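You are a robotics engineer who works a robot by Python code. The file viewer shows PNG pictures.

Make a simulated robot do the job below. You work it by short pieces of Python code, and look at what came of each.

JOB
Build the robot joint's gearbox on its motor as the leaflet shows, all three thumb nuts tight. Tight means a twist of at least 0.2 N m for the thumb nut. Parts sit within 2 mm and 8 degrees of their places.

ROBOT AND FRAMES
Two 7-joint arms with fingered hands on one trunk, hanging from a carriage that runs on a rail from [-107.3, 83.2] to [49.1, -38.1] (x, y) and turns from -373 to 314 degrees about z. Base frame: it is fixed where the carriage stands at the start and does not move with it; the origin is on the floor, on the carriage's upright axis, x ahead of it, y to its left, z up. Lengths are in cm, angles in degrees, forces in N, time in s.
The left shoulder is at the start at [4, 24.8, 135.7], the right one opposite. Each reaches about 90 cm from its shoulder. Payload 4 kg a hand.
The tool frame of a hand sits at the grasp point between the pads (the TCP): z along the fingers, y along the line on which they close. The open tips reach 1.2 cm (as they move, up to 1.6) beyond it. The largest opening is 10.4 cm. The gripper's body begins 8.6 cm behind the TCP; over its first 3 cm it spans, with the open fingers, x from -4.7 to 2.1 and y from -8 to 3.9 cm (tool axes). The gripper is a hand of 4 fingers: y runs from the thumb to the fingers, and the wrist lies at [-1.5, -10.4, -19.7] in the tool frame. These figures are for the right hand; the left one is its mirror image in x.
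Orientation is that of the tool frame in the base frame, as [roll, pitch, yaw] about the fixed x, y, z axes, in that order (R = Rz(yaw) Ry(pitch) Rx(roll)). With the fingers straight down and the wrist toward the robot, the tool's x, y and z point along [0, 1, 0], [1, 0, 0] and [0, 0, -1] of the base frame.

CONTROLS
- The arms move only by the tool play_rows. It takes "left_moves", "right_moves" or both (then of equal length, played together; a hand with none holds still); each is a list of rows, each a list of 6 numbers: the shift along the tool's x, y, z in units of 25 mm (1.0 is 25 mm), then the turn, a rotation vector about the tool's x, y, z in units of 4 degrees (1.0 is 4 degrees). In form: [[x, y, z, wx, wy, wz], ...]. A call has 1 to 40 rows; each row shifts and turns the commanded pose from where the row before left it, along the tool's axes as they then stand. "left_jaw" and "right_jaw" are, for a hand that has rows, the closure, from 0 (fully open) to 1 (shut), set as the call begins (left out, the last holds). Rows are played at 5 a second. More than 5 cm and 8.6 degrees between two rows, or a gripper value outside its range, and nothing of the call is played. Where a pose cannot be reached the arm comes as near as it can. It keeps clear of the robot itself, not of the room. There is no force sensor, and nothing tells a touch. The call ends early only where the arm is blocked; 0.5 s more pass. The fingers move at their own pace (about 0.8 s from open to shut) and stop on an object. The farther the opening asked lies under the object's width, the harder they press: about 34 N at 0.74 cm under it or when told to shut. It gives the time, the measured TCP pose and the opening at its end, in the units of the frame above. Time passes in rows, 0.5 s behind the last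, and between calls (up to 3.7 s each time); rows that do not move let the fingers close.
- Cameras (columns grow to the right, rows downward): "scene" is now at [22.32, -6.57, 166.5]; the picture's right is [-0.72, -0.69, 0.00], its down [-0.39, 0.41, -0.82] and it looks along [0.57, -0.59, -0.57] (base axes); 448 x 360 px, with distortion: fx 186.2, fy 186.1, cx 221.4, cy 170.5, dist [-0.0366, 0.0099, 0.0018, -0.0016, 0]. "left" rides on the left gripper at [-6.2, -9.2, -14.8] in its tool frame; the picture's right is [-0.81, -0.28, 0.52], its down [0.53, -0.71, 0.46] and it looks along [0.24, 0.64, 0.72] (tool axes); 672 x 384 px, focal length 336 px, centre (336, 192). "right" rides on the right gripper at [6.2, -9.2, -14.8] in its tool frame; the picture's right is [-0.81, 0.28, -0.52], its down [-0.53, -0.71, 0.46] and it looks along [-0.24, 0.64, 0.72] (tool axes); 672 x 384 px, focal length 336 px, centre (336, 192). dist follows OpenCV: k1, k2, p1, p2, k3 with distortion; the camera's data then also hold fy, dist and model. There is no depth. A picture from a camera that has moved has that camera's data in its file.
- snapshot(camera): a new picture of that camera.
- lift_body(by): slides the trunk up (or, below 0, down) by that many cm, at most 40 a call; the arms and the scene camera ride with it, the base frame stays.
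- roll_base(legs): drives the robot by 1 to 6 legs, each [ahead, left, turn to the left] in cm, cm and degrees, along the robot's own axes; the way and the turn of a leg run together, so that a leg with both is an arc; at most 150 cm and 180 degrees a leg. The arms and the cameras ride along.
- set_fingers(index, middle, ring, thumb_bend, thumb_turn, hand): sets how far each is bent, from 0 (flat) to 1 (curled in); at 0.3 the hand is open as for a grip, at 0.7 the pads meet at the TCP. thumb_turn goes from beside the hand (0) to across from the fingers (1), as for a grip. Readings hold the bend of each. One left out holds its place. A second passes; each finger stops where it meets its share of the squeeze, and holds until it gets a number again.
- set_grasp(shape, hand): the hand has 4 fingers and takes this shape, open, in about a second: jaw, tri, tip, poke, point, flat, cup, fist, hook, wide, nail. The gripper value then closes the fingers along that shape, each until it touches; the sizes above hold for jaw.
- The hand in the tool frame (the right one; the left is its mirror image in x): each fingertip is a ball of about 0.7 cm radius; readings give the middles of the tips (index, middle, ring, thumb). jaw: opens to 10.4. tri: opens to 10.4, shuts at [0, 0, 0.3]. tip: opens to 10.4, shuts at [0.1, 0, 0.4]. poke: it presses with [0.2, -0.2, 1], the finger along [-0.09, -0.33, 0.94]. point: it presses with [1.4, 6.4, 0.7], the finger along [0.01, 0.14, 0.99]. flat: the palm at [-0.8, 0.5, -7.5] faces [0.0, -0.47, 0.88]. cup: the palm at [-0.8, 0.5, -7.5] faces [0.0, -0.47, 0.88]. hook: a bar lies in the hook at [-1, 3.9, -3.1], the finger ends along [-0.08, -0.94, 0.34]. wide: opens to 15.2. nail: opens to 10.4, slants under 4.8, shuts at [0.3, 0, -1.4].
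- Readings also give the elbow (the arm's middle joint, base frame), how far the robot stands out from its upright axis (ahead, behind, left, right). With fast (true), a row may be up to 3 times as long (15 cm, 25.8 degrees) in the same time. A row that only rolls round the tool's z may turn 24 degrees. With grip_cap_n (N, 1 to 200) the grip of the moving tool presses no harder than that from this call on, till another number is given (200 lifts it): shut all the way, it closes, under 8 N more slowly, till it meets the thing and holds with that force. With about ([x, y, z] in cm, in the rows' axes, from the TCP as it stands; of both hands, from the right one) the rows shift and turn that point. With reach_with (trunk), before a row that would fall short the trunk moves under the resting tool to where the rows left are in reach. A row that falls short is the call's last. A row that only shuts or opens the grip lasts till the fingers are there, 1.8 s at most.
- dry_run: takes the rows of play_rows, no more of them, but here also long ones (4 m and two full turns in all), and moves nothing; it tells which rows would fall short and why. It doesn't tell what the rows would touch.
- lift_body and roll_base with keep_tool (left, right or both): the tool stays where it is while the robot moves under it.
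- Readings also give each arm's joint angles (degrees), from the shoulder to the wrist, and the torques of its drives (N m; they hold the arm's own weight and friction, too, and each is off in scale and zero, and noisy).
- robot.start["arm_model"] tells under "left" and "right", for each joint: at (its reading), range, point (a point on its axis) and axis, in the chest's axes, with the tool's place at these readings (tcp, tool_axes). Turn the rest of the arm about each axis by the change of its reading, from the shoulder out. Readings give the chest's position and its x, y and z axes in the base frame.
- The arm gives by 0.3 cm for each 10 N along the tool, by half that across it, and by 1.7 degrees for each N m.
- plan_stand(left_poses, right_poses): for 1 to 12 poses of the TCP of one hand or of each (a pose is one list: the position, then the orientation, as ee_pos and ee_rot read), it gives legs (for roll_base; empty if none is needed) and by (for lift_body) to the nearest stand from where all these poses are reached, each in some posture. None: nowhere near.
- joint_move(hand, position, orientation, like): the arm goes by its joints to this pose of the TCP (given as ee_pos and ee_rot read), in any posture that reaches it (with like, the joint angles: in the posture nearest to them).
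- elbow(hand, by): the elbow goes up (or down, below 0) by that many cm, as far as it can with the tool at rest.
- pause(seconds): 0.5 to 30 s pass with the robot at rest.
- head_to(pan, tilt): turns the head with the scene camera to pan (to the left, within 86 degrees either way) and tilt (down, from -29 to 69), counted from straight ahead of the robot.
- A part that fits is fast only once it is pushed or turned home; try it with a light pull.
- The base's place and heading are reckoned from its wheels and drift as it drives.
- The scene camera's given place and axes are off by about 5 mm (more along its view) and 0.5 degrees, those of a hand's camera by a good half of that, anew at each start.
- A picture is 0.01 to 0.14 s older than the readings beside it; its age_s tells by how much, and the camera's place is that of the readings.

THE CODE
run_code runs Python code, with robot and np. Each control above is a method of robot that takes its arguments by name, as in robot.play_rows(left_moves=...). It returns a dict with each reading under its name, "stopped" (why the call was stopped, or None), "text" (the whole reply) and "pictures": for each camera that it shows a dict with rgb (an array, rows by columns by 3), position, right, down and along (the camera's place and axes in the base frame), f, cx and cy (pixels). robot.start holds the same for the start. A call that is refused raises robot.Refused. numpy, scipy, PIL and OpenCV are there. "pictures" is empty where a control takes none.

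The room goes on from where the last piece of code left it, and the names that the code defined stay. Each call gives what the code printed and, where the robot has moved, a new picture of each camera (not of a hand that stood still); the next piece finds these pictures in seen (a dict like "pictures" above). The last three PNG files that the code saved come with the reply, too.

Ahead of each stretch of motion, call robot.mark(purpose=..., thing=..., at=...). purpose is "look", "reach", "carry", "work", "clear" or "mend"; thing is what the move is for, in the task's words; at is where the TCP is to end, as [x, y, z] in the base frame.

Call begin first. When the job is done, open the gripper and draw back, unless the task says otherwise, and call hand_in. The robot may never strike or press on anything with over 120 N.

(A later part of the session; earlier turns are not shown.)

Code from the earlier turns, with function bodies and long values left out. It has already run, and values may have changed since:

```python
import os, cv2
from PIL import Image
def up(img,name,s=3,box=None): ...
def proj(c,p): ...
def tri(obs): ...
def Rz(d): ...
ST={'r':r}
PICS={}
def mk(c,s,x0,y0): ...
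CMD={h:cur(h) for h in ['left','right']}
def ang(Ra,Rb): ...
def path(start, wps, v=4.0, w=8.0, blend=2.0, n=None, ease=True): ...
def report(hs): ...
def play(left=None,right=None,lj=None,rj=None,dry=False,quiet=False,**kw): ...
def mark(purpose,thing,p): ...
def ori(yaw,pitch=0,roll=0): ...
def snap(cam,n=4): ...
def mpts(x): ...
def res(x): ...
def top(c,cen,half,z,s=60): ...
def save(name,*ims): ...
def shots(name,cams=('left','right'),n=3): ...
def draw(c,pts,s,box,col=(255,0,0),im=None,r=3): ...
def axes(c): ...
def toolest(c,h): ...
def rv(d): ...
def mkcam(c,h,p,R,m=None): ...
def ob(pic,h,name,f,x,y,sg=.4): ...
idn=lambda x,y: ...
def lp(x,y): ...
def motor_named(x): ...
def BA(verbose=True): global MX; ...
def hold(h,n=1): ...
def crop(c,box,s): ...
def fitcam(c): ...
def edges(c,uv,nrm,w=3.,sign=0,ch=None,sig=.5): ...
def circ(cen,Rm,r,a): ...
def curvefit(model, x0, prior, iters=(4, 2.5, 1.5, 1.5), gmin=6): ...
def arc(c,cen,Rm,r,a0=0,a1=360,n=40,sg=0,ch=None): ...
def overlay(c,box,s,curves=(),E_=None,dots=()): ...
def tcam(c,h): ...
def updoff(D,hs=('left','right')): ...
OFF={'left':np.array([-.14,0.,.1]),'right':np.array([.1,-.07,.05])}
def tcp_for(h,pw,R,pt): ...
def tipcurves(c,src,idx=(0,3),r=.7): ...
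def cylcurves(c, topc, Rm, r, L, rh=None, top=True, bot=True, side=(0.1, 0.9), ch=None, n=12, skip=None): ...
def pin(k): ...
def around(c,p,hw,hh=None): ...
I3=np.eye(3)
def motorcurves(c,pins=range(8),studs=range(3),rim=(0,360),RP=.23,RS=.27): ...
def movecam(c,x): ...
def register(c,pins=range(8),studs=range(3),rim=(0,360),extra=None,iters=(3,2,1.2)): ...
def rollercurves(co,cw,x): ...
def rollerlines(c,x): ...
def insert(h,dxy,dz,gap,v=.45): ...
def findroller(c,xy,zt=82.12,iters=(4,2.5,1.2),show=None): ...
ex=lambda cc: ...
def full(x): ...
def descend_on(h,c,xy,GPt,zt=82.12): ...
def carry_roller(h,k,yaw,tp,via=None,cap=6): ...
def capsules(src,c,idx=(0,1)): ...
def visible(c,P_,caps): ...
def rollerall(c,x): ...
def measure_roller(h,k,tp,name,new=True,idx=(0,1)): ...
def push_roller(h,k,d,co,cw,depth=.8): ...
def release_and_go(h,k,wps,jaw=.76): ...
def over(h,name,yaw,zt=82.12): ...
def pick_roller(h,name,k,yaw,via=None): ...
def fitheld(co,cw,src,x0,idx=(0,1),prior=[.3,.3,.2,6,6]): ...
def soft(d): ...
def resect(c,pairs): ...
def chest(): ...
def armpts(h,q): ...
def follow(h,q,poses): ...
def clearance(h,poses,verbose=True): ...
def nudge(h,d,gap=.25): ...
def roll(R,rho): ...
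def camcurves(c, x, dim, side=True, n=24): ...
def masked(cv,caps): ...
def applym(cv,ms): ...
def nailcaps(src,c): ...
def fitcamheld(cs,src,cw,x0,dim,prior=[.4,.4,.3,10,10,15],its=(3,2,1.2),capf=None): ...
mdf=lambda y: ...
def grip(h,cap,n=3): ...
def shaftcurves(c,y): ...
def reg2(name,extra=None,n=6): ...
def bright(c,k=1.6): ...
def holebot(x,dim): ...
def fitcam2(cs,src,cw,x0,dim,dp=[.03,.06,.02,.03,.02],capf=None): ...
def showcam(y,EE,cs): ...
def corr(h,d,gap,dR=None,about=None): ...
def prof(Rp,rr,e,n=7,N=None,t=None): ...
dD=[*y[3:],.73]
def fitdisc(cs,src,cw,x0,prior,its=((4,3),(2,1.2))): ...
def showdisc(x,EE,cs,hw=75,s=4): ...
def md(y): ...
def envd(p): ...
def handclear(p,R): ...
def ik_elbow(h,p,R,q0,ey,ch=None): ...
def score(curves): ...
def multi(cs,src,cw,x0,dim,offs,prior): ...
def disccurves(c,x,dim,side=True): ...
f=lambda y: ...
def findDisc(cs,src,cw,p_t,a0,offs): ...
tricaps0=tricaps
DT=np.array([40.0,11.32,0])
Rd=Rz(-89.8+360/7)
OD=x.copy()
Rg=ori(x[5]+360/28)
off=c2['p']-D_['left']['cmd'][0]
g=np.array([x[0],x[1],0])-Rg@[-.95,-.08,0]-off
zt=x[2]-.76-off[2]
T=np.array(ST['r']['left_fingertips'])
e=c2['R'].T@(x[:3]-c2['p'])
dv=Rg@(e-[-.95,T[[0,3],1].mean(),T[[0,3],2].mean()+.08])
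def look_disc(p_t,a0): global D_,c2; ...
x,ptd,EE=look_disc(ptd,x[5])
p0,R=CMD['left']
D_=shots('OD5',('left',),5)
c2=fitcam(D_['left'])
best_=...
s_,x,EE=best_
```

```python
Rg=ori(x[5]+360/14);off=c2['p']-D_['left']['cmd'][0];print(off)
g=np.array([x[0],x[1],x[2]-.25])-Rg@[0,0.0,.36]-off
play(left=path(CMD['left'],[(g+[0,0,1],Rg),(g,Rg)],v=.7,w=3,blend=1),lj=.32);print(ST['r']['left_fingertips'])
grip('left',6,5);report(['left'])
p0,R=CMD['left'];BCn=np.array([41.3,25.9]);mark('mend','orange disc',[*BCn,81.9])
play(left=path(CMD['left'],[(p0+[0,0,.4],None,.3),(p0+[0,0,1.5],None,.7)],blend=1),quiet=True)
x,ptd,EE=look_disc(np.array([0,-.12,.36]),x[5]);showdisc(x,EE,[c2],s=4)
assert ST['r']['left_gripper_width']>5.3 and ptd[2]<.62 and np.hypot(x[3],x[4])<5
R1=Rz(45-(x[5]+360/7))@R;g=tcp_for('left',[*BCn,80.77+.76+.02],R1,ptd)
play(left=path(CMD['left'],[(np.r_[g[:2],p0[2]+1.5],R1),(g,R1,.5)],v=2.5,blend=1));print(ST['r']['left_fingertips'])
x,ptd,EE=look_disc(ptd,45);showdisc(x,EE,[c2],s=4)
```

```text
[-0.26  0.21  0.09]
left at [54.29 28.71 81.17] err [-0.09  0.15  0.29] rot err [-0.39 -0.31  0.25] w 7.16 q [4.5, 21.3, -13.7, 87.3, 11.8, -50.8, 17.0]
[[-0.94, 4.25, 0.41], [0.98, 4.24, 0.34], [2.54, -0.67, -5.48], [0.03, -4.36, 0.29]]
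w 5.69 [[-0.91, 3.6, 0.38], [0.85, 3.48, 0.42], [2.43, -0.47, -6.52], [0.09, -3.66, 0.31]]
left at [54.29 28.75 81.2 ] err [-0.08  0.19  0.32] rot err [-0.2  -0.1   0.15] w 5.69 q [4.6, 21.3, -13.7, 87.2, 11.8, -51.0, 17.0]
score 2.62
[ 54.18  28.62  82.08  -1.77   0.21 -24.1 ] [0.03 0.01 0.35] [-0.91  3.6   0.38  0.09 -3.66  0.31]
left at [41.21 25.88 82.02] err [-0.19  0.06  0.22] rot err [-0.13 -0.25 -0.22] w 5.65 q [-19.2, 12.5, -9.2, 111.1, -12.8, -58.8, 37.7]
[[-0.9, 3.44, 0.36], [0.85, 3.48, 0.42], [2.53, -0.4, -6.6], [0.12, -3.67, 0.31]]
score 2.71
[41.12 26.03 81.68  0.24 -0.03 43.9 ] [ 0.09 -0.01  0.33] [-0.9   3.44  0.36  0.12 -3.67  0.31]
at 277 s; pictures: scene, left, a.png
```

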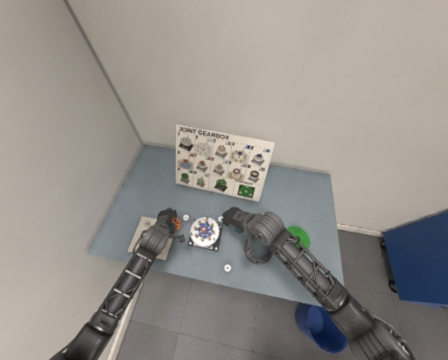

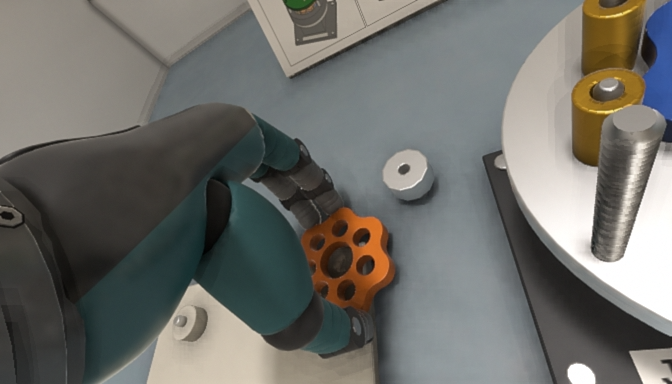

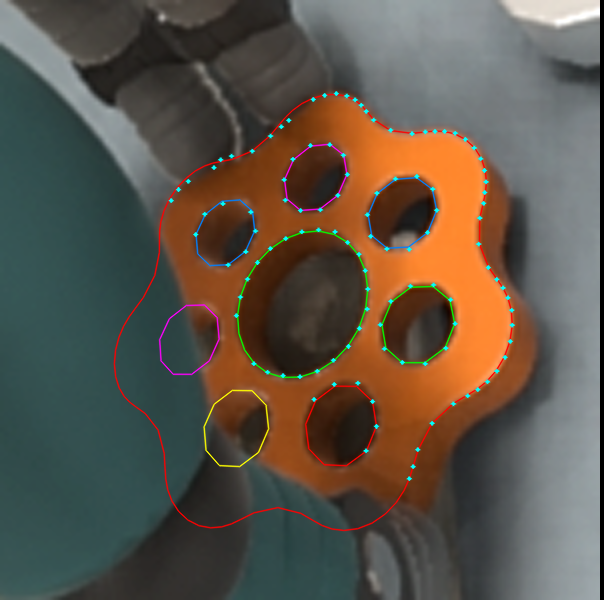

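```python
p0,R=CMD['left'];mark('mend','orange disc',p0-[0,0,.3])
play(left=[(p0+[0,0,.15],R)],lj=.27,quiet=True)
R1=ori(x[5]);off=np.array([-.19,.1,.06]);g=np.array([x[0],x[1],x[2]-.3])-R1@[0,-.25,.36]-off
play(left=path(CMD['left'],[(p0+[0,0,.35],Rz(8)@R),(np.r_[g[:2],p0[2]+.35],R1)],v=.5,w=8,blend=1),quiet=True)
D_=shots('OD5',('left',),4);c2=fitcam(D_['left'])
x,sd,EE=fitdisc([c2],D_['left'],c2,x,[.5,.5,.15,.3,.3,8],its=((6,4),(3,2),(1.2,)));e=c2['R'].T@(x[:3]-c2['p']);print(x,e,score(disccurves(c2,x,dD)))
dv=R1@(e-[0,-.25,.06]);dv[:2]*=.7;print(dv)
play(left=path(CMD['left'],[(CMD['left'][0]+dv,ori(x[5]))],v=.4))
grip('left',7,5)
x,ptd,EE=look_disc(np.array([0,-.3,.06]),x[5]);showdisc(x,EE,[c2],s=4)
```

```text
[41.19 26.02 81.74  0.17 -0.18 43.94] [-0.09 -0.25  0.47] 2.915310200860828
[ 0.04 -0.04 -0.41]
left at [41.31 26.22 81.74] err [-0.22  0.16  0.  ] rot err [-0.07 -0.21  0.06] w 7.45 q [-13.5, 12.7, -16.4, 107.3, -25.8, -74.6, 67.7]
w 5.13 [[-0.86, 3.47, 0.41], [0.99, 3.24, 0.42], [2.44, -0.48, -6.55], [-0.02, -3.26, 0.31]]
score 2.56
[41.29 26.13 81.68  0.15 -0.1  43.07] [-0.06 -0.07  0.07] [-0.86  3.47  0.41 -0.02 -3.26  0.31]
at 284 s; pictures: scene, left, a.png
```

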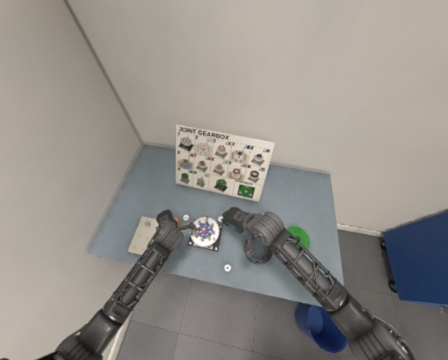

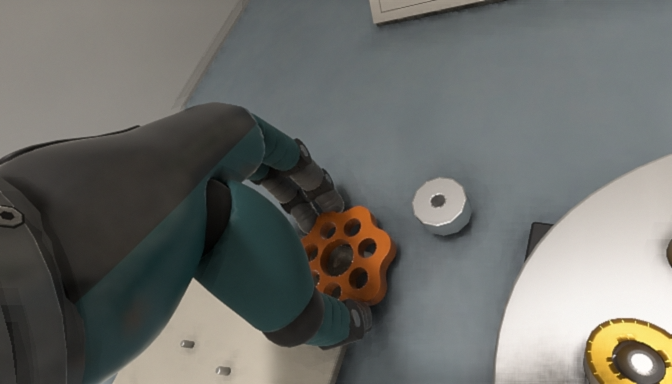

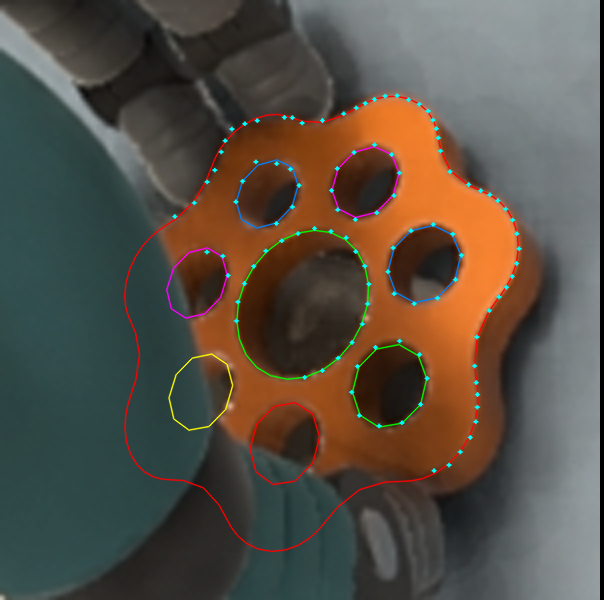

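```python
p0,R=CMD['left'];mark('carry','orange disc',[40,11.3,90.8])
play(left=path(CMD['left'],[(p0+[0,0,.4],None,.3),(p0+[0,0,1.8],None,.8)],blend=1),quiet=True)
x,ptd,EE=look_disc(ptd,x[5]);showdisc(x,EE,[c2],s=4)
assert ST['r']['left_gripper_width']>4.9 and ptd[2]<.3 and np.hypot(x[3],x[4])<6
Rtd=c2['R'].T@rv([x[3],x[4],0])@Rz(x[5]);Rg=Rd@Rtd.T;OFF['left']=np.array([-.16,.02,.1]);g=tcp_for('left',DT+[0,0,91.25],Rg,ptd);print(g)
p0,R=CMD['left']
pl=path(CMD['left'],[([41.3,25,90],ori(25)),([41,21,94.5],ori(0)),([g[0],g[1]+1.5,95],Rg),([g[0],g[1],94],Rg),(g,Rg,1.2)],v=3,w=7);clearance('left',pl)
play(left=pl);print(ST['r']['left_fingertips'])
D_,cl,cr_=reg2('OD3')
x,EE=findDisc([cl,cr_],D_['left'],cl,ptd,-89.8,[(0,0,0),(0,0,.3)]);print(x,x[:3]-DT);showdisc(x,EE,[cl,cr_],85)
```

```text
score 2.38
[41.2  26.08 83.43  0.36  0.75 43.23] [-0.05 -0.06  0.09] [-0.86  3.47  0.41 -0.02 -3.26  0.31]
[40.24 11.31 91.24]
ik err 0.01 max elbow y 43.1 max wrist y 22.4 end q [ -1.  34. -32. 121.  26. -62.   6.]
left at [39.9  11.48 91.34] err [-0.34  0.17  0.1 ] rot err [-0.16 -0.13  0.06] w 5.13 q [-1.7, 34.7, -31.7, 121.7, 25.8, -61.5, 5.8]
[[-0.86, 3.47, 0.41], [0.89, 3.12, 0.38], [2.44, -0.48, -6.55], [-0.02, -3.26, 0.31]]
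reg left [ 0.02 -0.06  0.03  0.05  0.08 -0.01] inl 167 / 412 off [-0.28  0.12  0.11]
reg right [ 0.06  0.06 -0.04  0.1   0.06 -0.07] inl 221 / 410 off [0.04 0.07 0.2 ]
score 2.89
[ 39.94  11.39  91.18  -0.31  -0.49 -90.04] [-0.06  0.07 91.18]
at 289 s; pictures: scene, left, a.png
```

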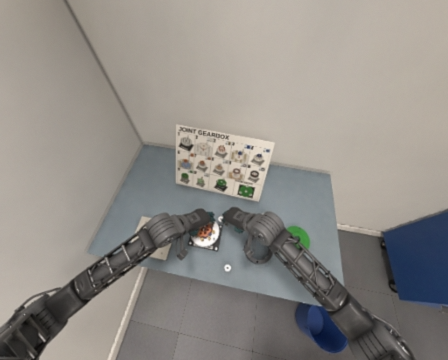

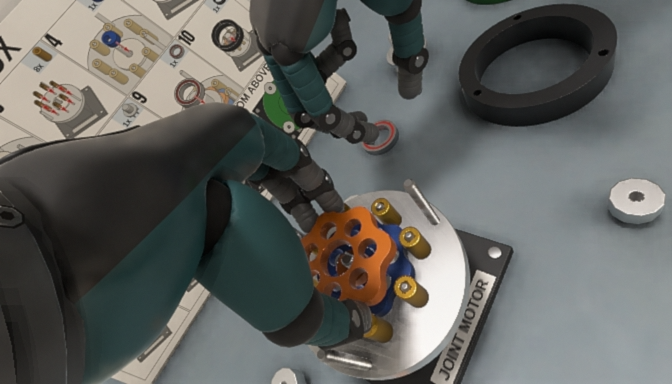

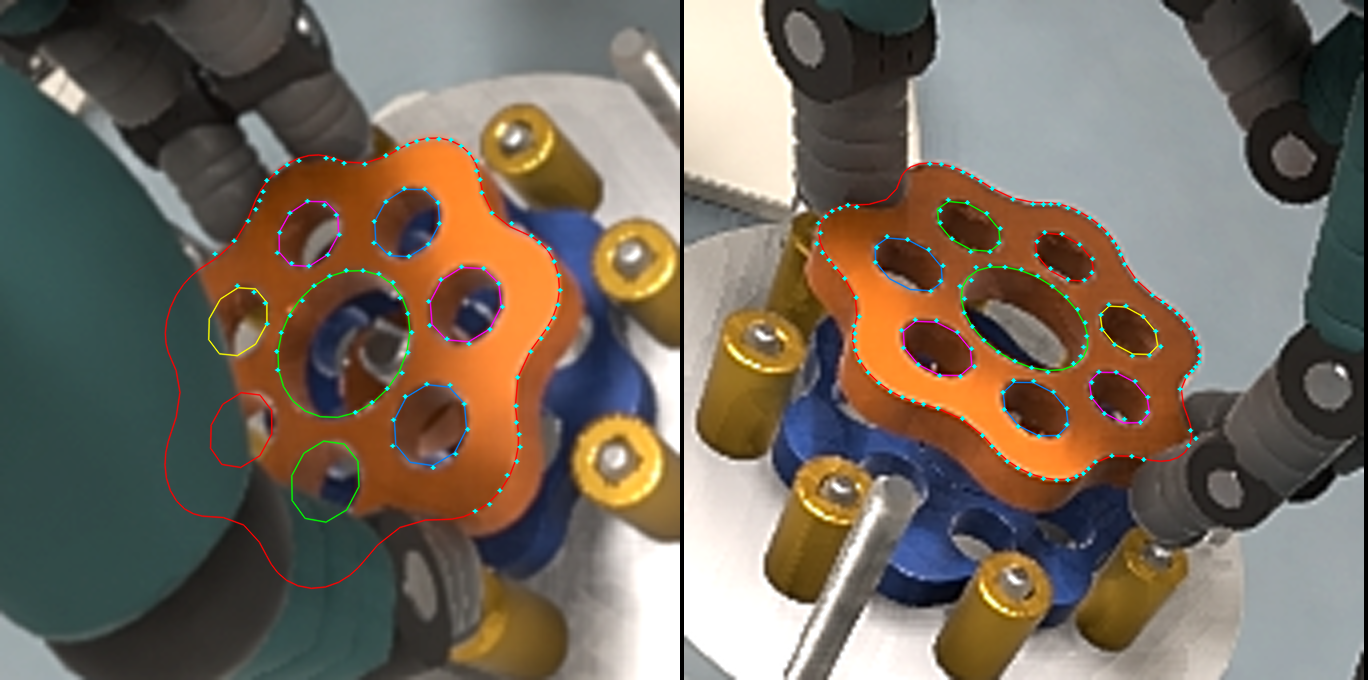

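```python
d=np.array([x[0]-DT[0],x[1]-DT[1],.48])
play(left=path(CMD['left'],[(*corr('left',d,0,Rz(-.3),x[:3]),.25)]))
D_,cl,cr_=reg2('OD6')
x,EE=findDisc([cl,cr_],D_['left'],cl,ptd,-90,[(0,0,0)]);print(x,x[:3]-DT)
e=x[:2]-DT[:2];p0,R=CMD['left']
if np.hypot(*e)>.06: play(left=[(p0-np.r_[e*.6,0.02],R)],quiet=True)
assert np.hypot(*e)<.16 and abs(x[5]+90.2)<2
mark('clear','orange disc',p0+[0,0,3.5])
play(left=hold('left'),lj=.37,quiet=True)
p0,R=CMD['left']
play(left=path(CMD['left'],[(p0+[0,0,3.2],None,1.5)]))
D_,cl,cr_=reg2('OD7')
x,sd,EE=fitdisc([cl,cr_],D_['left'],cl,[DT[0],DT[1],89.49,0,0,-90],[.3,.3,.3,5,5,5]);print(x,x[:3]-DT);showdisc(x,EE,[cl,cr_],85)
```

```text
left at [40.12 11.51 91.01] err [-0.15  0.24  0.25] rot err [-0.34 -0.36  0.47] w 5.13 q [-1.7, 34.6, -31.8, 121.0, 25.8, -60.9, 5.5]
reg left [ 0.02 -0.07  0.01  0.06  0.13 -0.07] inl 168 / 412 off [-0.18  0.2   0.22]
reg right [ 0.08  0.07 -0.05  0.04  0.05  0.02] inl 203 / 411 off [0.06 0.1  0.2 ]
score 2.85
[ 40.05  11.46  90.8   -0.46  -0.73 -90.08] [ 0.05  0.14 90.8 ]
left at [40.06 11.29 94.04] err [-0.17  0.1   0.1 ] rot err [-0.34 -0.36  0.47] w 6.6 q [-0.1, 35.1, -30.8, 125.0, 27.0, -65.7, 7.0]
reg left [ 0.04 -0.05  0.06  0.03  0.19 -0.03] inl 217 / 407 off [-0.16  0.11  0.21]
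reg right [ 0.05  0.05 -0.02  0.08 -0.07 -0.07] inl 248 / 410 off [0.04 0.04 0.22]
[ 40.01  11.29  89.5    0.18  -0.13 -90.8 ] [ 0.01 -0.03 89.5 ]
at 293 s; pictures: scene, left, a.png
```

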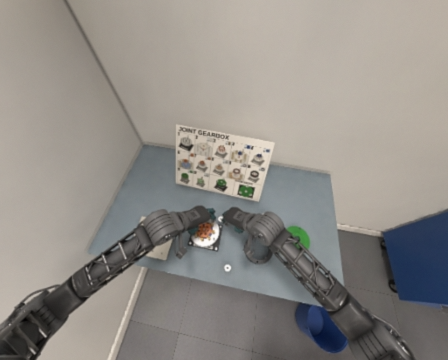

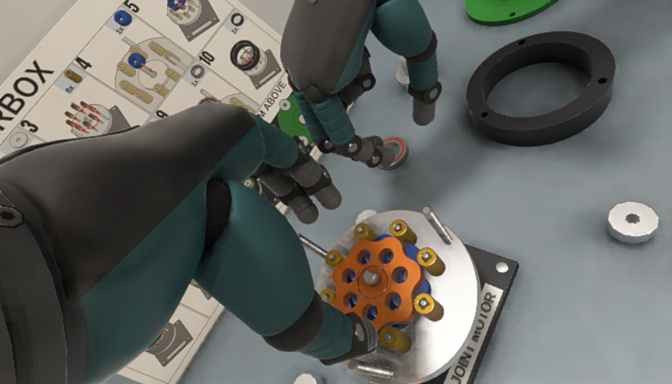

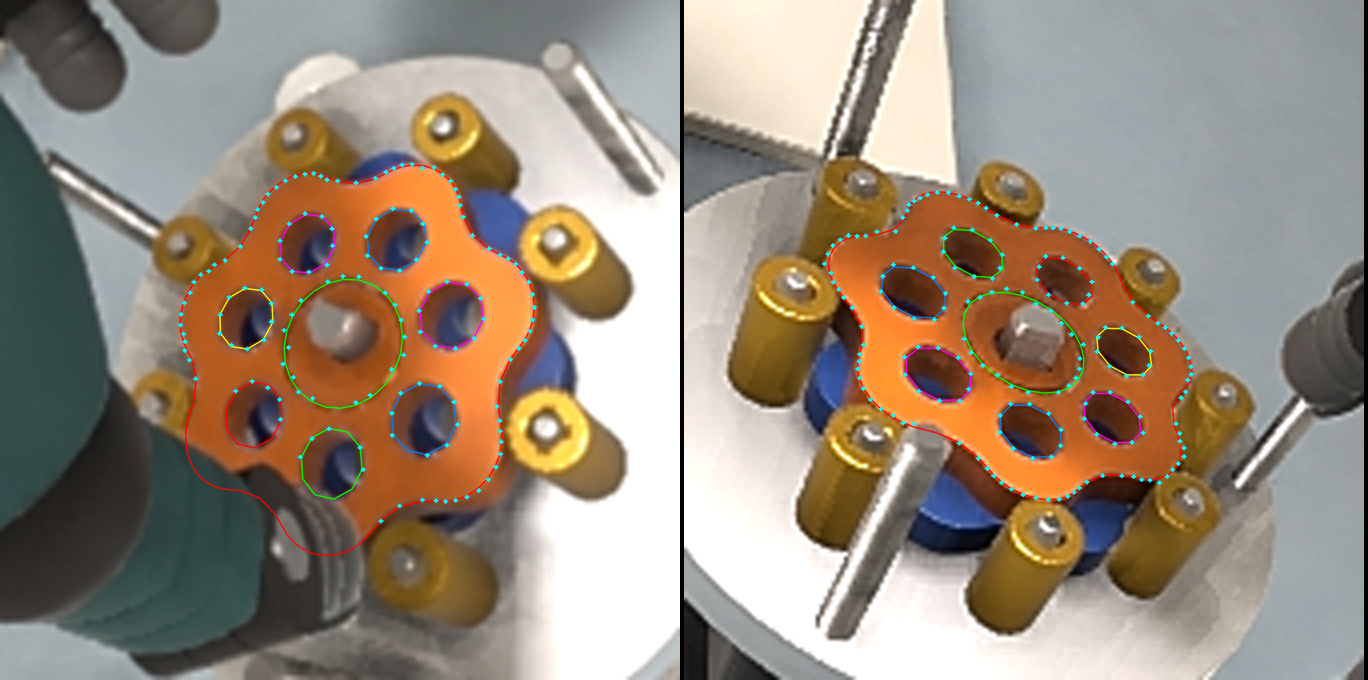

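```python
import inspect
D=shots('F0',('left','right','scene'),n=4)
up(D['scene']['rgb'],'a.png',3)
save('b.png',PICS['stand']['right']['rgb'],PICS['stand']['left']['rgb'])
save('c.png',D['left']['rgb'],D['right']['rgb'])
fl=np.array([52.6,-12.6,82.])
for k,d in PICS.items():
    if not isinstance(d,dict): continue
    for h,c in d.items():
        if isinstance(c,dict) and 'rgb' in c and h!='scene':
            v=fl-c['position']
            if v@c['along']>0:
                u=proj(c,fl)[0]
                if 10<u[0]<662 and 10<u[1]<374: print(k,h,u.round(),np.linalg.norm(v).round(1),np.round(c['position'],1))
```

```text
start right [402. 249.] 74.6 [ -2.3 -10.6 132.5]
stand left [494. 264.] 50.7 [ 36.3 -11.6 130. ]
C right [397. 307.] 38.7 [ 32.9   4.8 110.4]
D right [397. 307.] 38.7 [ 32.9   4.8 110.4]
E right [397. 307.] 38.7 [ 32.9   4.8 110.4]
G left [463.  34.] 39.7 [ 29.2   9.8 104.9]
H left [459.  22.] 39.2 [ 29.   10.  103.6]
I left [297.  31.] 57.8 [ 30.4  35.6 105.1]
J left [297.  31.] 57.8 [ 30.4  35.6 105.1]
K left [297.  31.] 57.9 [ 30.4  35.6 105.1]
K right [473. 324.] 41.6 [ 32.9  14.1 107.1]
L1 left [297.  31.] 57.9 [ 30.4  35.6 105.1]
L1 right [489. 321.] 40.5 [ 32.9  14.1 105.1]
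M right [493. 367.] 38.2 [ 23.1  -3.2 104.4]
N left [316. 117.] 43.3 [ 35.  18. 107.]
N right [493. 366.] 38.2 [ 23.1  -3.2 104.4]
tmp left [380.  41.] 44.7 [ 29.   17.  105.7]
O left [309. 110.] 42.2 [ 35.1  17.9 105.3]
O right [494. 366.] 38.1 [ 23.2  -3.2 104.3]
O2 left [313. 109.] 42.1 [ 35.6  18.  105.4]
O2 right [494. 365.] 38.1 [ 23.2  -3.3 104.3]
O3 left [311. 108.] 42.0 [ 35.5  18.  105.2]
O3 right [493. 364.] 38.0 [ 23.2  -3.3 104.3]
O4 left [307. 117.] 42.7 [ 34.5  17.7 106. ]
O4 right [493. 364.] 38.0 [ 23.2  -3.3 104.3]
O5 left [311. 114.] 42.7 [ 35.  18. 106.]
O5 right [493. 364.] 38.0 [ 23.2  -3.3 104.3]
O6 left [309. 112.] 42.9 [ 34.8  18.2 105.9]
O6 right [493. 364.] 38.0 [ 23.2  -3.3 104.3]
Q right [549. 371.] 35.7 [22.9 -3.5 99.6]
V left [427.  31.] 44.3 [ 26.5  13.  107. ]
V2 left [423.  30.] 44.7 [ 25.8  13.  107. ]
W left [589.  15.] 38.8 [ 32.1   8.9 107. ]
W2 left [587.  12.] 38.6 [ 32.1   8.8 106.7]
Y left [384.  48.] 45.4 [ 28.9  17.  107. ]
Y2 left [386.  47.] 45.2 [ 29.2  17.1 106.8]
B3 left [397.  53.] 41.4 [ 29.   11.4 106.1]
B4 left [393.  51.] 41.3 [ 29.   11.6 105.7]
B5 left [396.  74.] 43.2 [ 29.   11.9 108.7]
OC1 left [514.  62.] 48.4 [23.3 23.3 95.8]
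OC2 left [508.  46.] 46.7 [23.4 22.  93.6]
OC3 left [514.  72.] 49.7 [22.9 24.1 97.3]
OD3 left [402.  55.] 42.2 [ 28.9  12.5 106.2]
OD6 left [402.  52.] 42.0 [ 28.9  12.6 105.8]
OD7 left [411.  74.] 43.8 [ 28.9  12.5 109. ]
F0 left [411.  74.] 43.8 [ 28.9  12.5 109. ]
at 293 s; pictures: a.png, b.png, c.png
```

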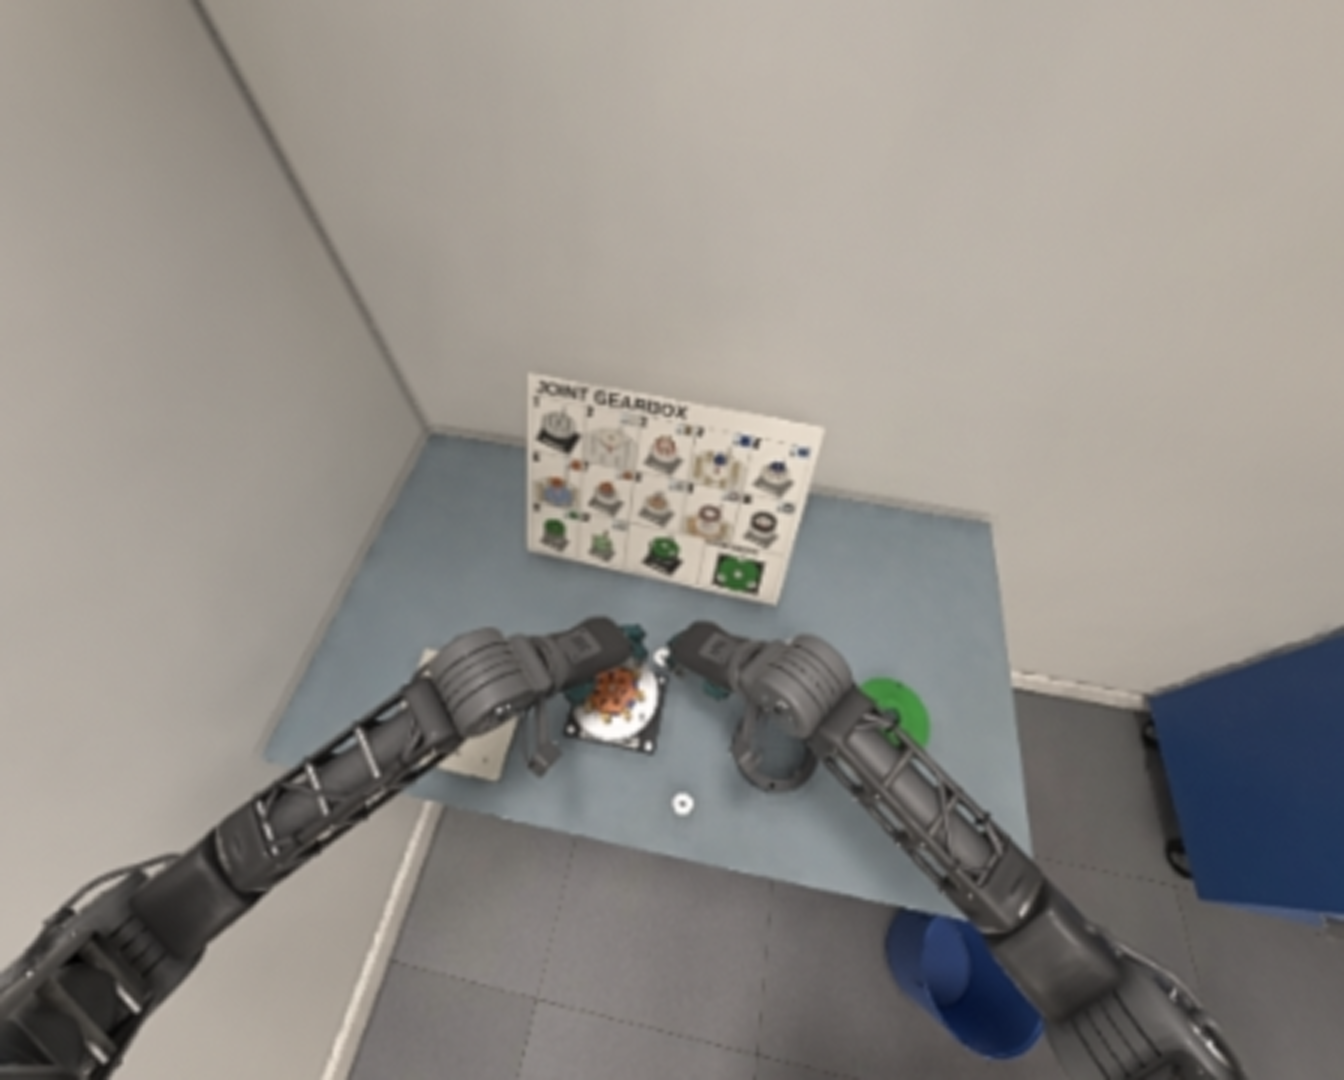

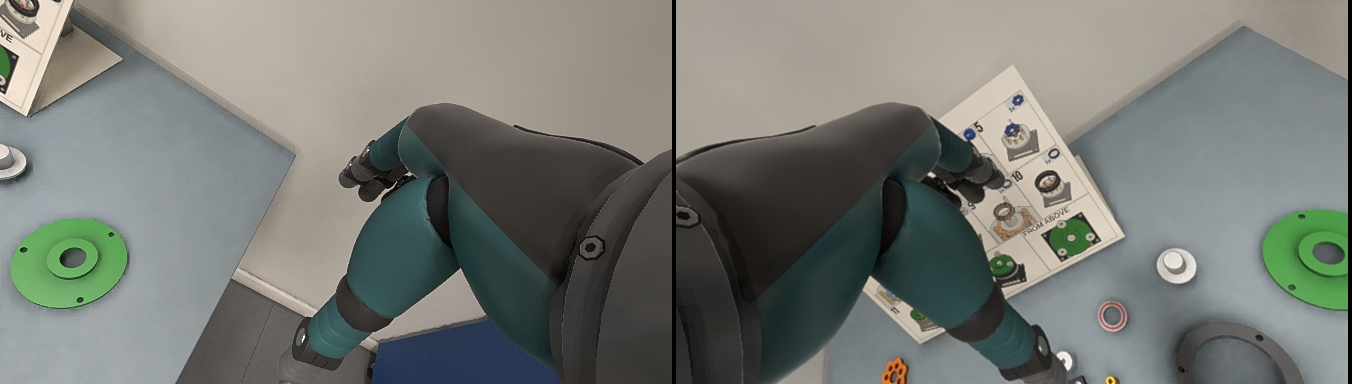

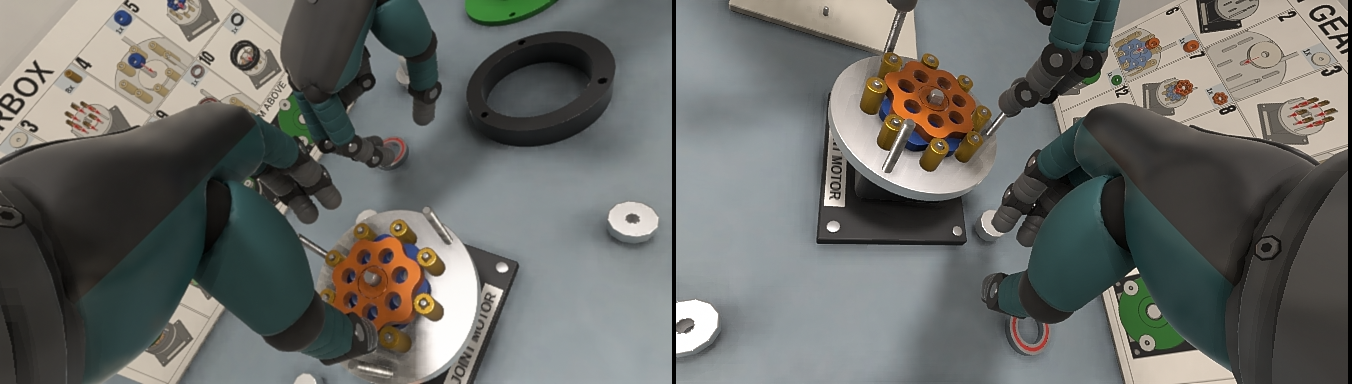

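```python
def cr(c,p,hw,s,hh=None):
    b=around(c,p,hw,hh);return crop(c,b,s)
ims=[cr(PICS[k][h],fl,34,6) for k,h in [('G','left'),('C','right'),('K','right'),('N','left')]]
ims2=[cr(PICS[k][h],fl,34,6) for k,h in [('Q','right'),('OC1','left'),('OC2','left'),('O','right')]]
ims3=[cr(PICS[k][h],fl,34,6) for k,h in [('OC3','left'),('W','left'),('B3','left'),('Y','left')]]
Image.fromarray(np.vstack([np.hstack(ims),np.hstack(ims2),np.hstack(ims3)])).save('a.png')
c=PICS['leaf1']; print(c.keys())
```

```text
dict_keys(['scene', 'right', 'left'])
at 293 s; pictures: a.png
```

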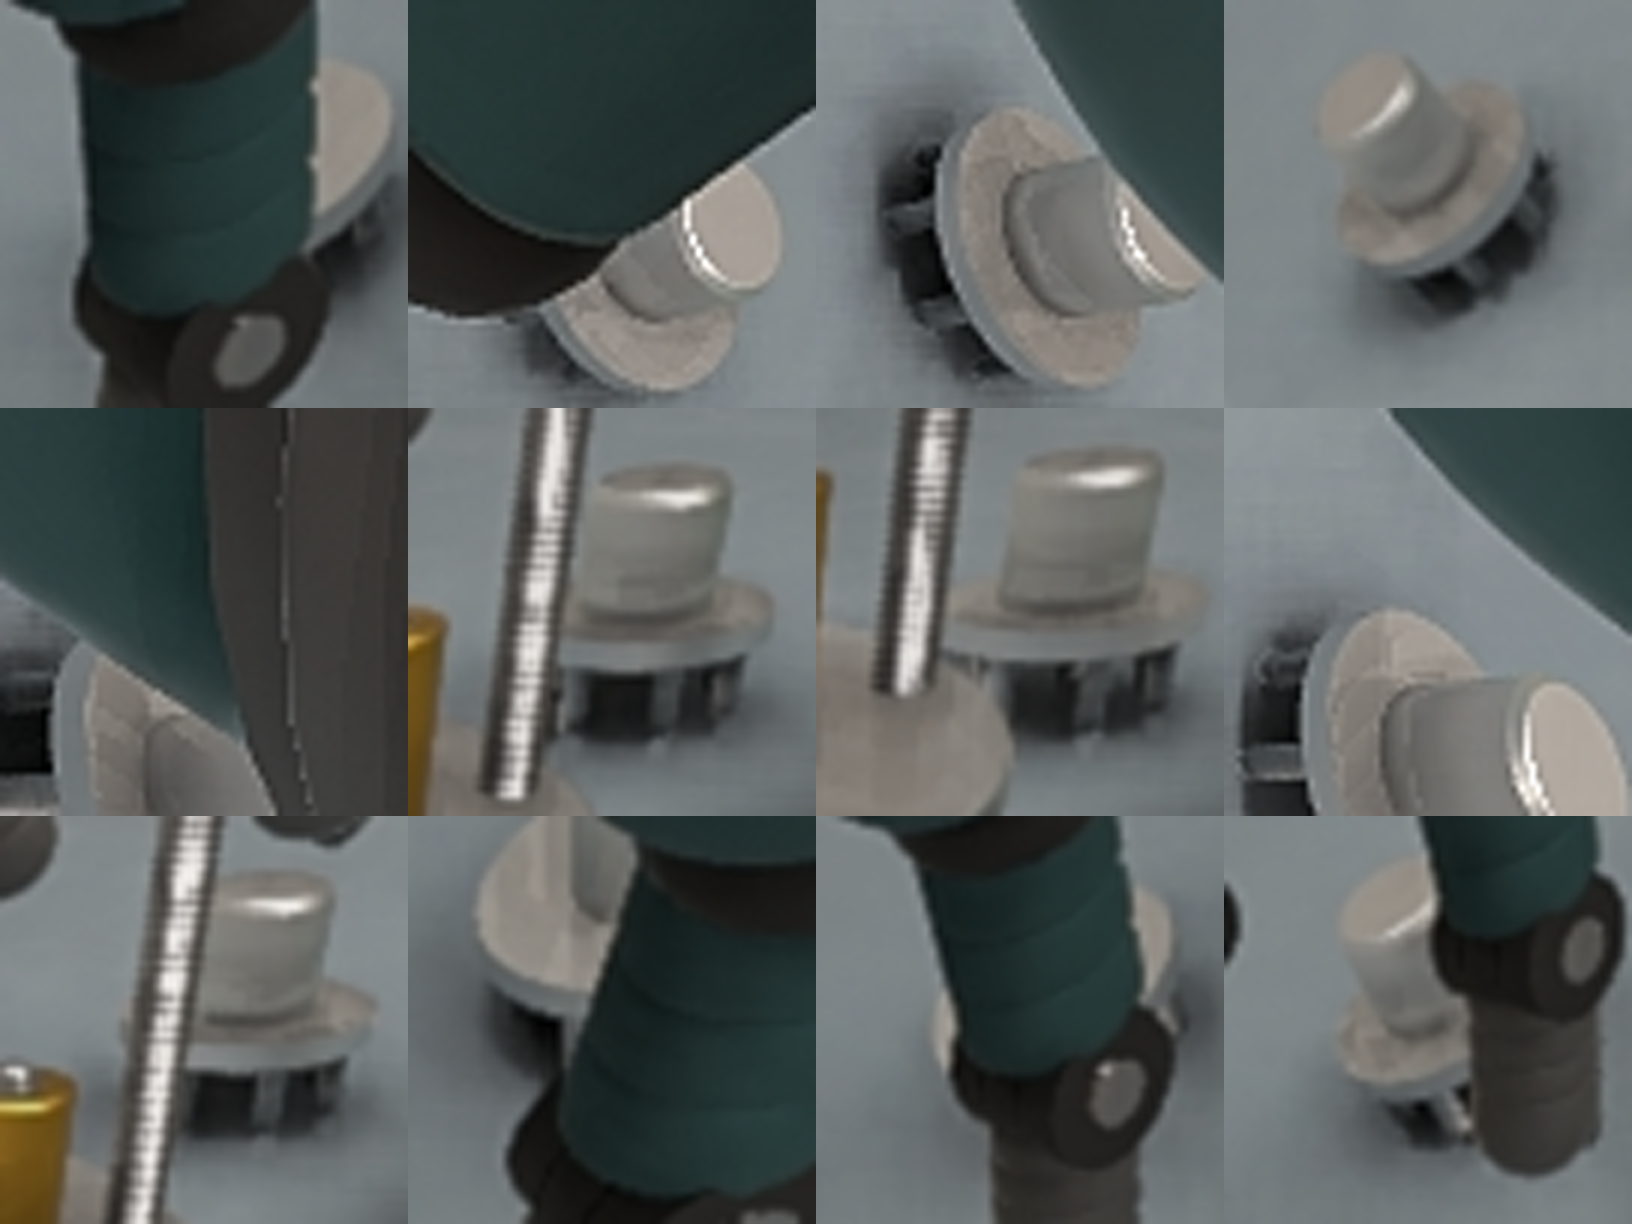

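```python
def getc(k,h):
    c=PICS[k][h]
    try: return fitcam(c)
    except Exception as e: return c
V=[('N','left'),('O3','left'),('K','right'),('OC2','left'),('stand','left'),('O','right'),('C','right'),('I','left')]
CS=[getc(*v) for v in V]
def flcurves(c,cen,Rm,P,head=None):
    # cen: pin-tip plane centre
    hp,tp_,hh,rp,rh=P
    ax=Rm[:,2];cen=np.array(cen)
    out=cylcurves(c,cen+ax*(hp+tp_+hh),Rm,rh,hh,n=14)+[arc(c,cen+ax*(hp+tp_),Rm,rp,0,350,36)]+cylcurves(c,cen+ax*(hp+tp_),Rm,rp,tp_,top=False,side=None,n=14)
    return out
FP=[1.6,.4,2.3,2.4,1.2]
ims=[]
for c in CS:
    b=around(c,fl,34);ims.append(overlay(c,b,6,[k[1] for k in flcurves(c,[52.6,-12.6,80.05],I3,FP)]))
Image.fromarray(np.vstack([np.hstack(ims[:4]),np.hstack(ims[4:])])).save('a.png')
```

```text
at 293 s; pictures: a.png
```

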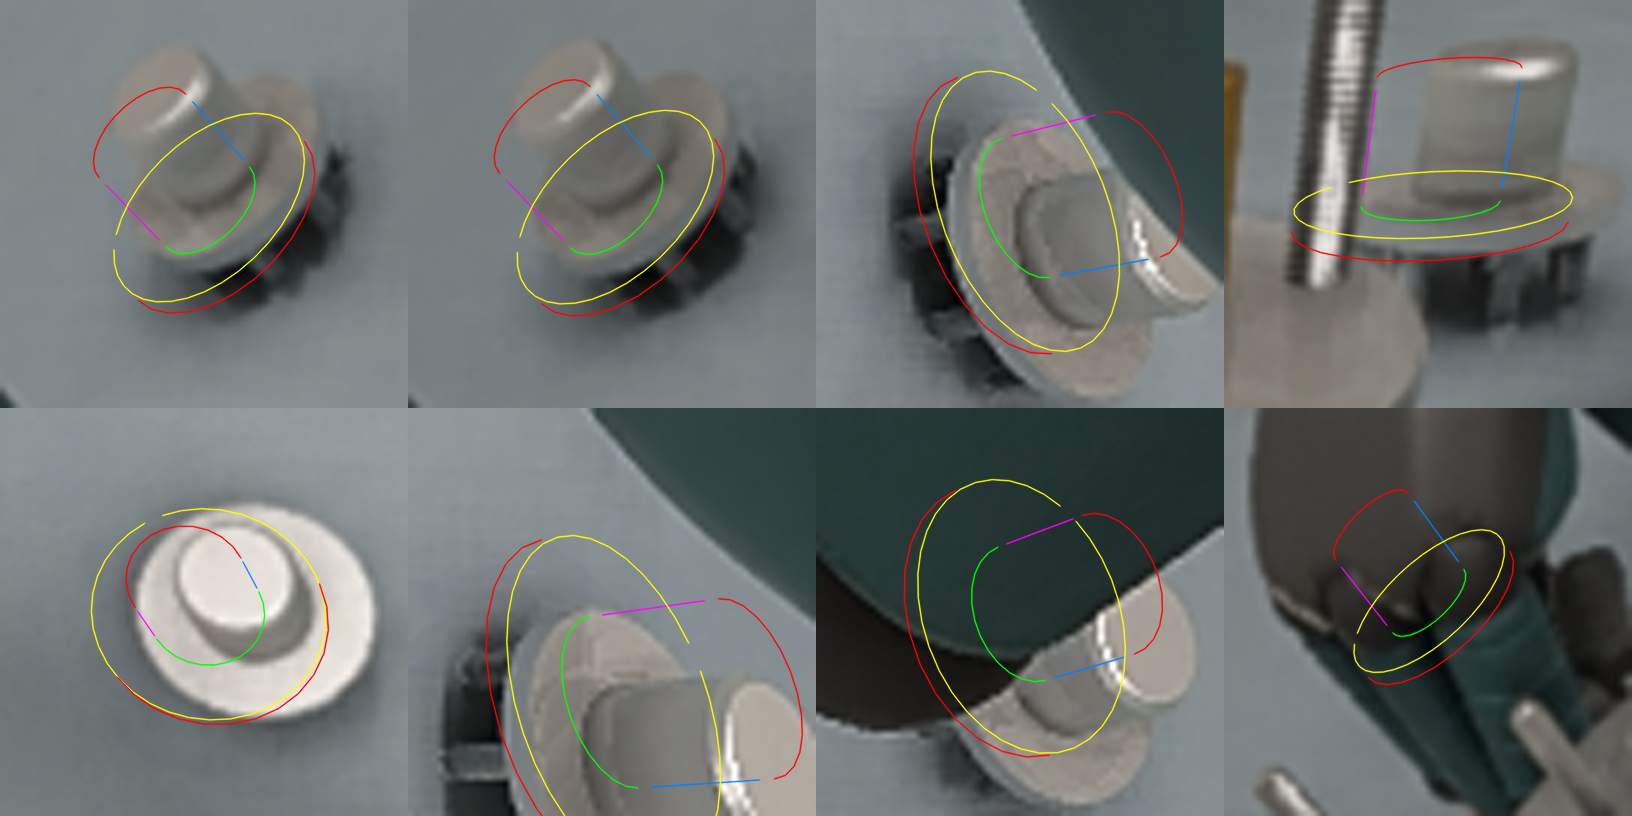

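```python
def M_(i,x,y):
    c=CS[i];b=around(c,fl,34);return mk(c,6,b[0],b[1])(x,y)
p,e=tri([M_(0,160,93),M_(1,162,86),M_(4,235,167),M_(3,279,58),M_(6,330,238),M_(5,362,350)]);print(p,e)
x0=[p[0],p[1],1.55,.4,p[2]-80.05-1.95,2.4,1.2]
use=[0,1,2,3,4]
def model(x):
    out=[]
    for j,i in enumerate(use):
        cc=CS[i];o=x[7+2*j:9+2*j]
        cc=dict(cc,cx=cc['cx']+o[0],cy=cc['cy']+o[1])
        out+=flcurves(cc,[x[0],x[1],80.05],I3,x[2:7])
    return out
x,sd,E_=curvefit(model,x0+[0]*10,[.3,.3,.2,.1,.2,.2,.1]+[.7]*10,(3,2,1.5,1.2),gmin=4)
print(x.round(2),sd.round(2))
FP=x[2:7];FC=np.array([x[0],x[1],80.05])
ims=[]
CS2=[]
for i,c in enumerate(CS):
    if i in use: o=x[7+2*use.index(i):][:2];c=dict(c,cx=c['cx']+o[0],cy=c['cy']+o[1])
    CS2.append(c)
    b=around(c,FC+[0,0,2],30);ims.append(overlay(c,b,7,[k[1] for k in flcurves(c,FC,I3,FP)]+[circ(FC,I3,1.85,np.arange(0,361,10))]))
Image.fromarray(np.vstack([np.hstack(ims[:4]),np.hstack(ims[4:])])).save('a.png')
```

```text
[ 52.1  -13.48  84.43] [0.03, 0.12, 0.05, 0.07, 0.15, 0.09]
[ 52.17 -13.5    1.55   0.51   2.29   2.35   1.24  -0.17  -0.04  -0.1    0.24  -0.03   0.19  -0.1   -0.27  -0.26   0.07] [0.05 0.07 0.06 0.01 0.02 0.01 0.01 0.3  0.29 0.31 0.31 0.36 0.35 0.34 0.46 0.41 0.47]
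at 293 s; pictures: a.png
```

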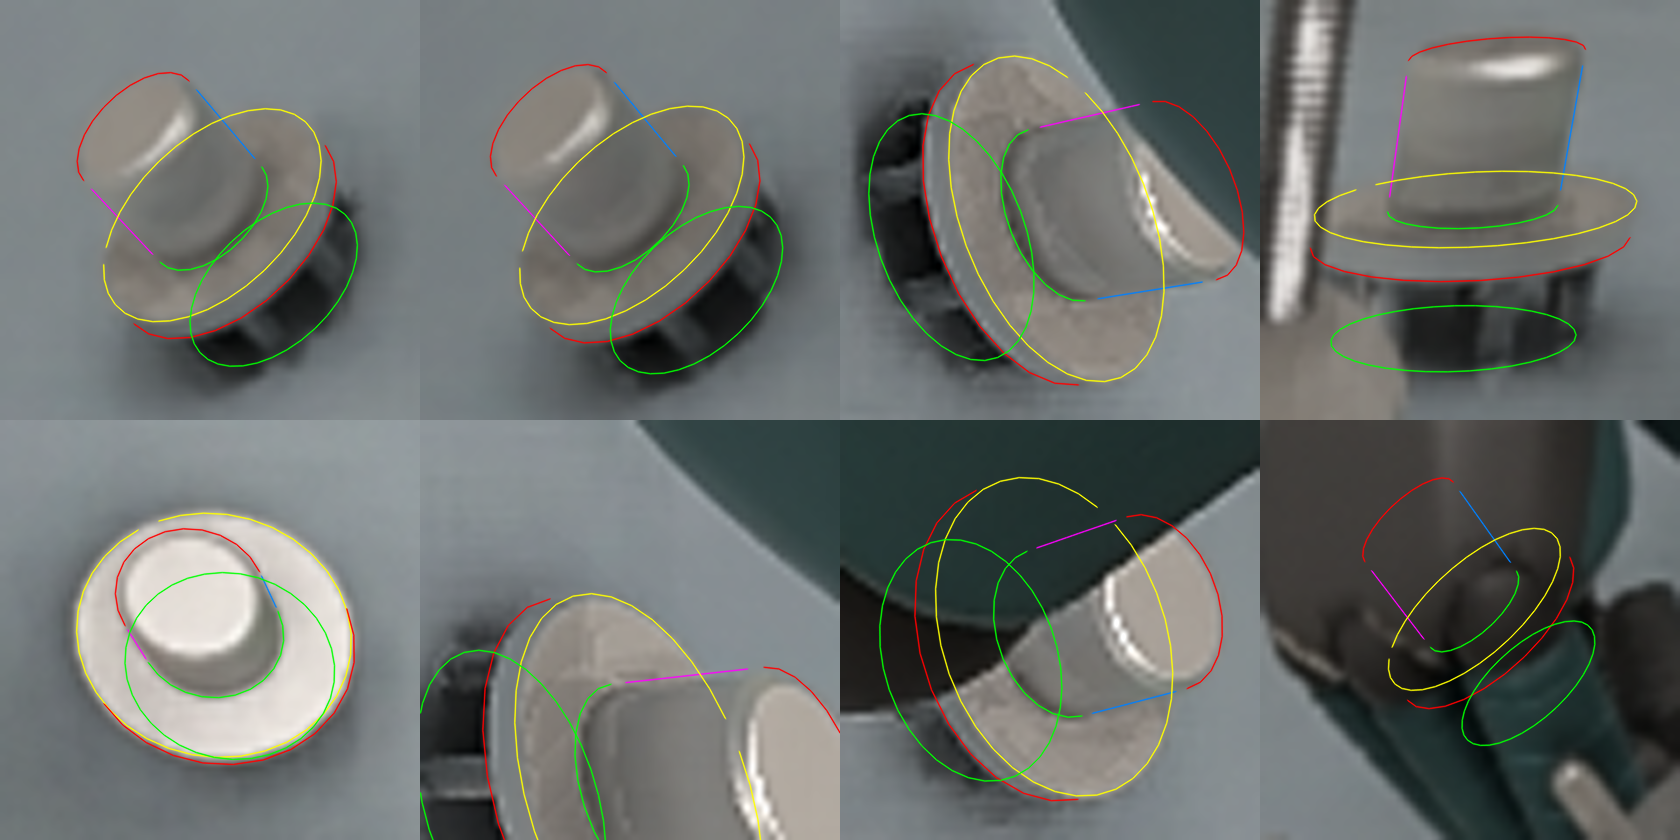

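```python
def unwrap(c,cen,r,z0,z1,Rm=I3,a0=60,a1=260,s=7):
    a=np.arange(a0,a1,1/s);z=np.linspace(z1,z0,int((z1-z0)*100))
    A,Z=np.meshgrid(np.radians(a),z)
    pts=np.array(cen)+np.stack([r*np.cos(A),r*np.sin(A),Z],-1).reshape(-1,3)@Rm.T
    uv=proj(c,pts).reshape(*A.shape,2).astype(np.float32)
    im=cv2.remap(c['rgb'],uv[...,0],uv[...,1],cv2.INTER_CUBIC)
    im=np.clip(im*1.8,0,255).astype(np.uint8)
    for k in range(int(np.ceil(a0/10)*10),a1,10):
        x=int((k-a0)*s);cv2.line(im,(x,0),(x,10),(255,255,0),1);cv2.putText(im,str(k),(x-12,22),0,.4,(255,255,0),1)
    return im
ims=[unwrap(CS2[i],FC,1.85,-.3,1.5) for i in [0,1,2,3,5]]+[unwrap(getc('OC1','left'),FC,1.85,-.3,1.5)]
Image.fromarray(np.vstack(ims)).save('a.png')
for i in [0,1,2,3,5]:
    v=CS2[i]['position']-FC;print(np.degrees(np.arctan2(v[1],v[0])))
```

```text
118.71738174427388
118.06419124762108
125.42395249174386
129.14958497378436
161.01518368367476
at 293 s; pictures: a.png
```

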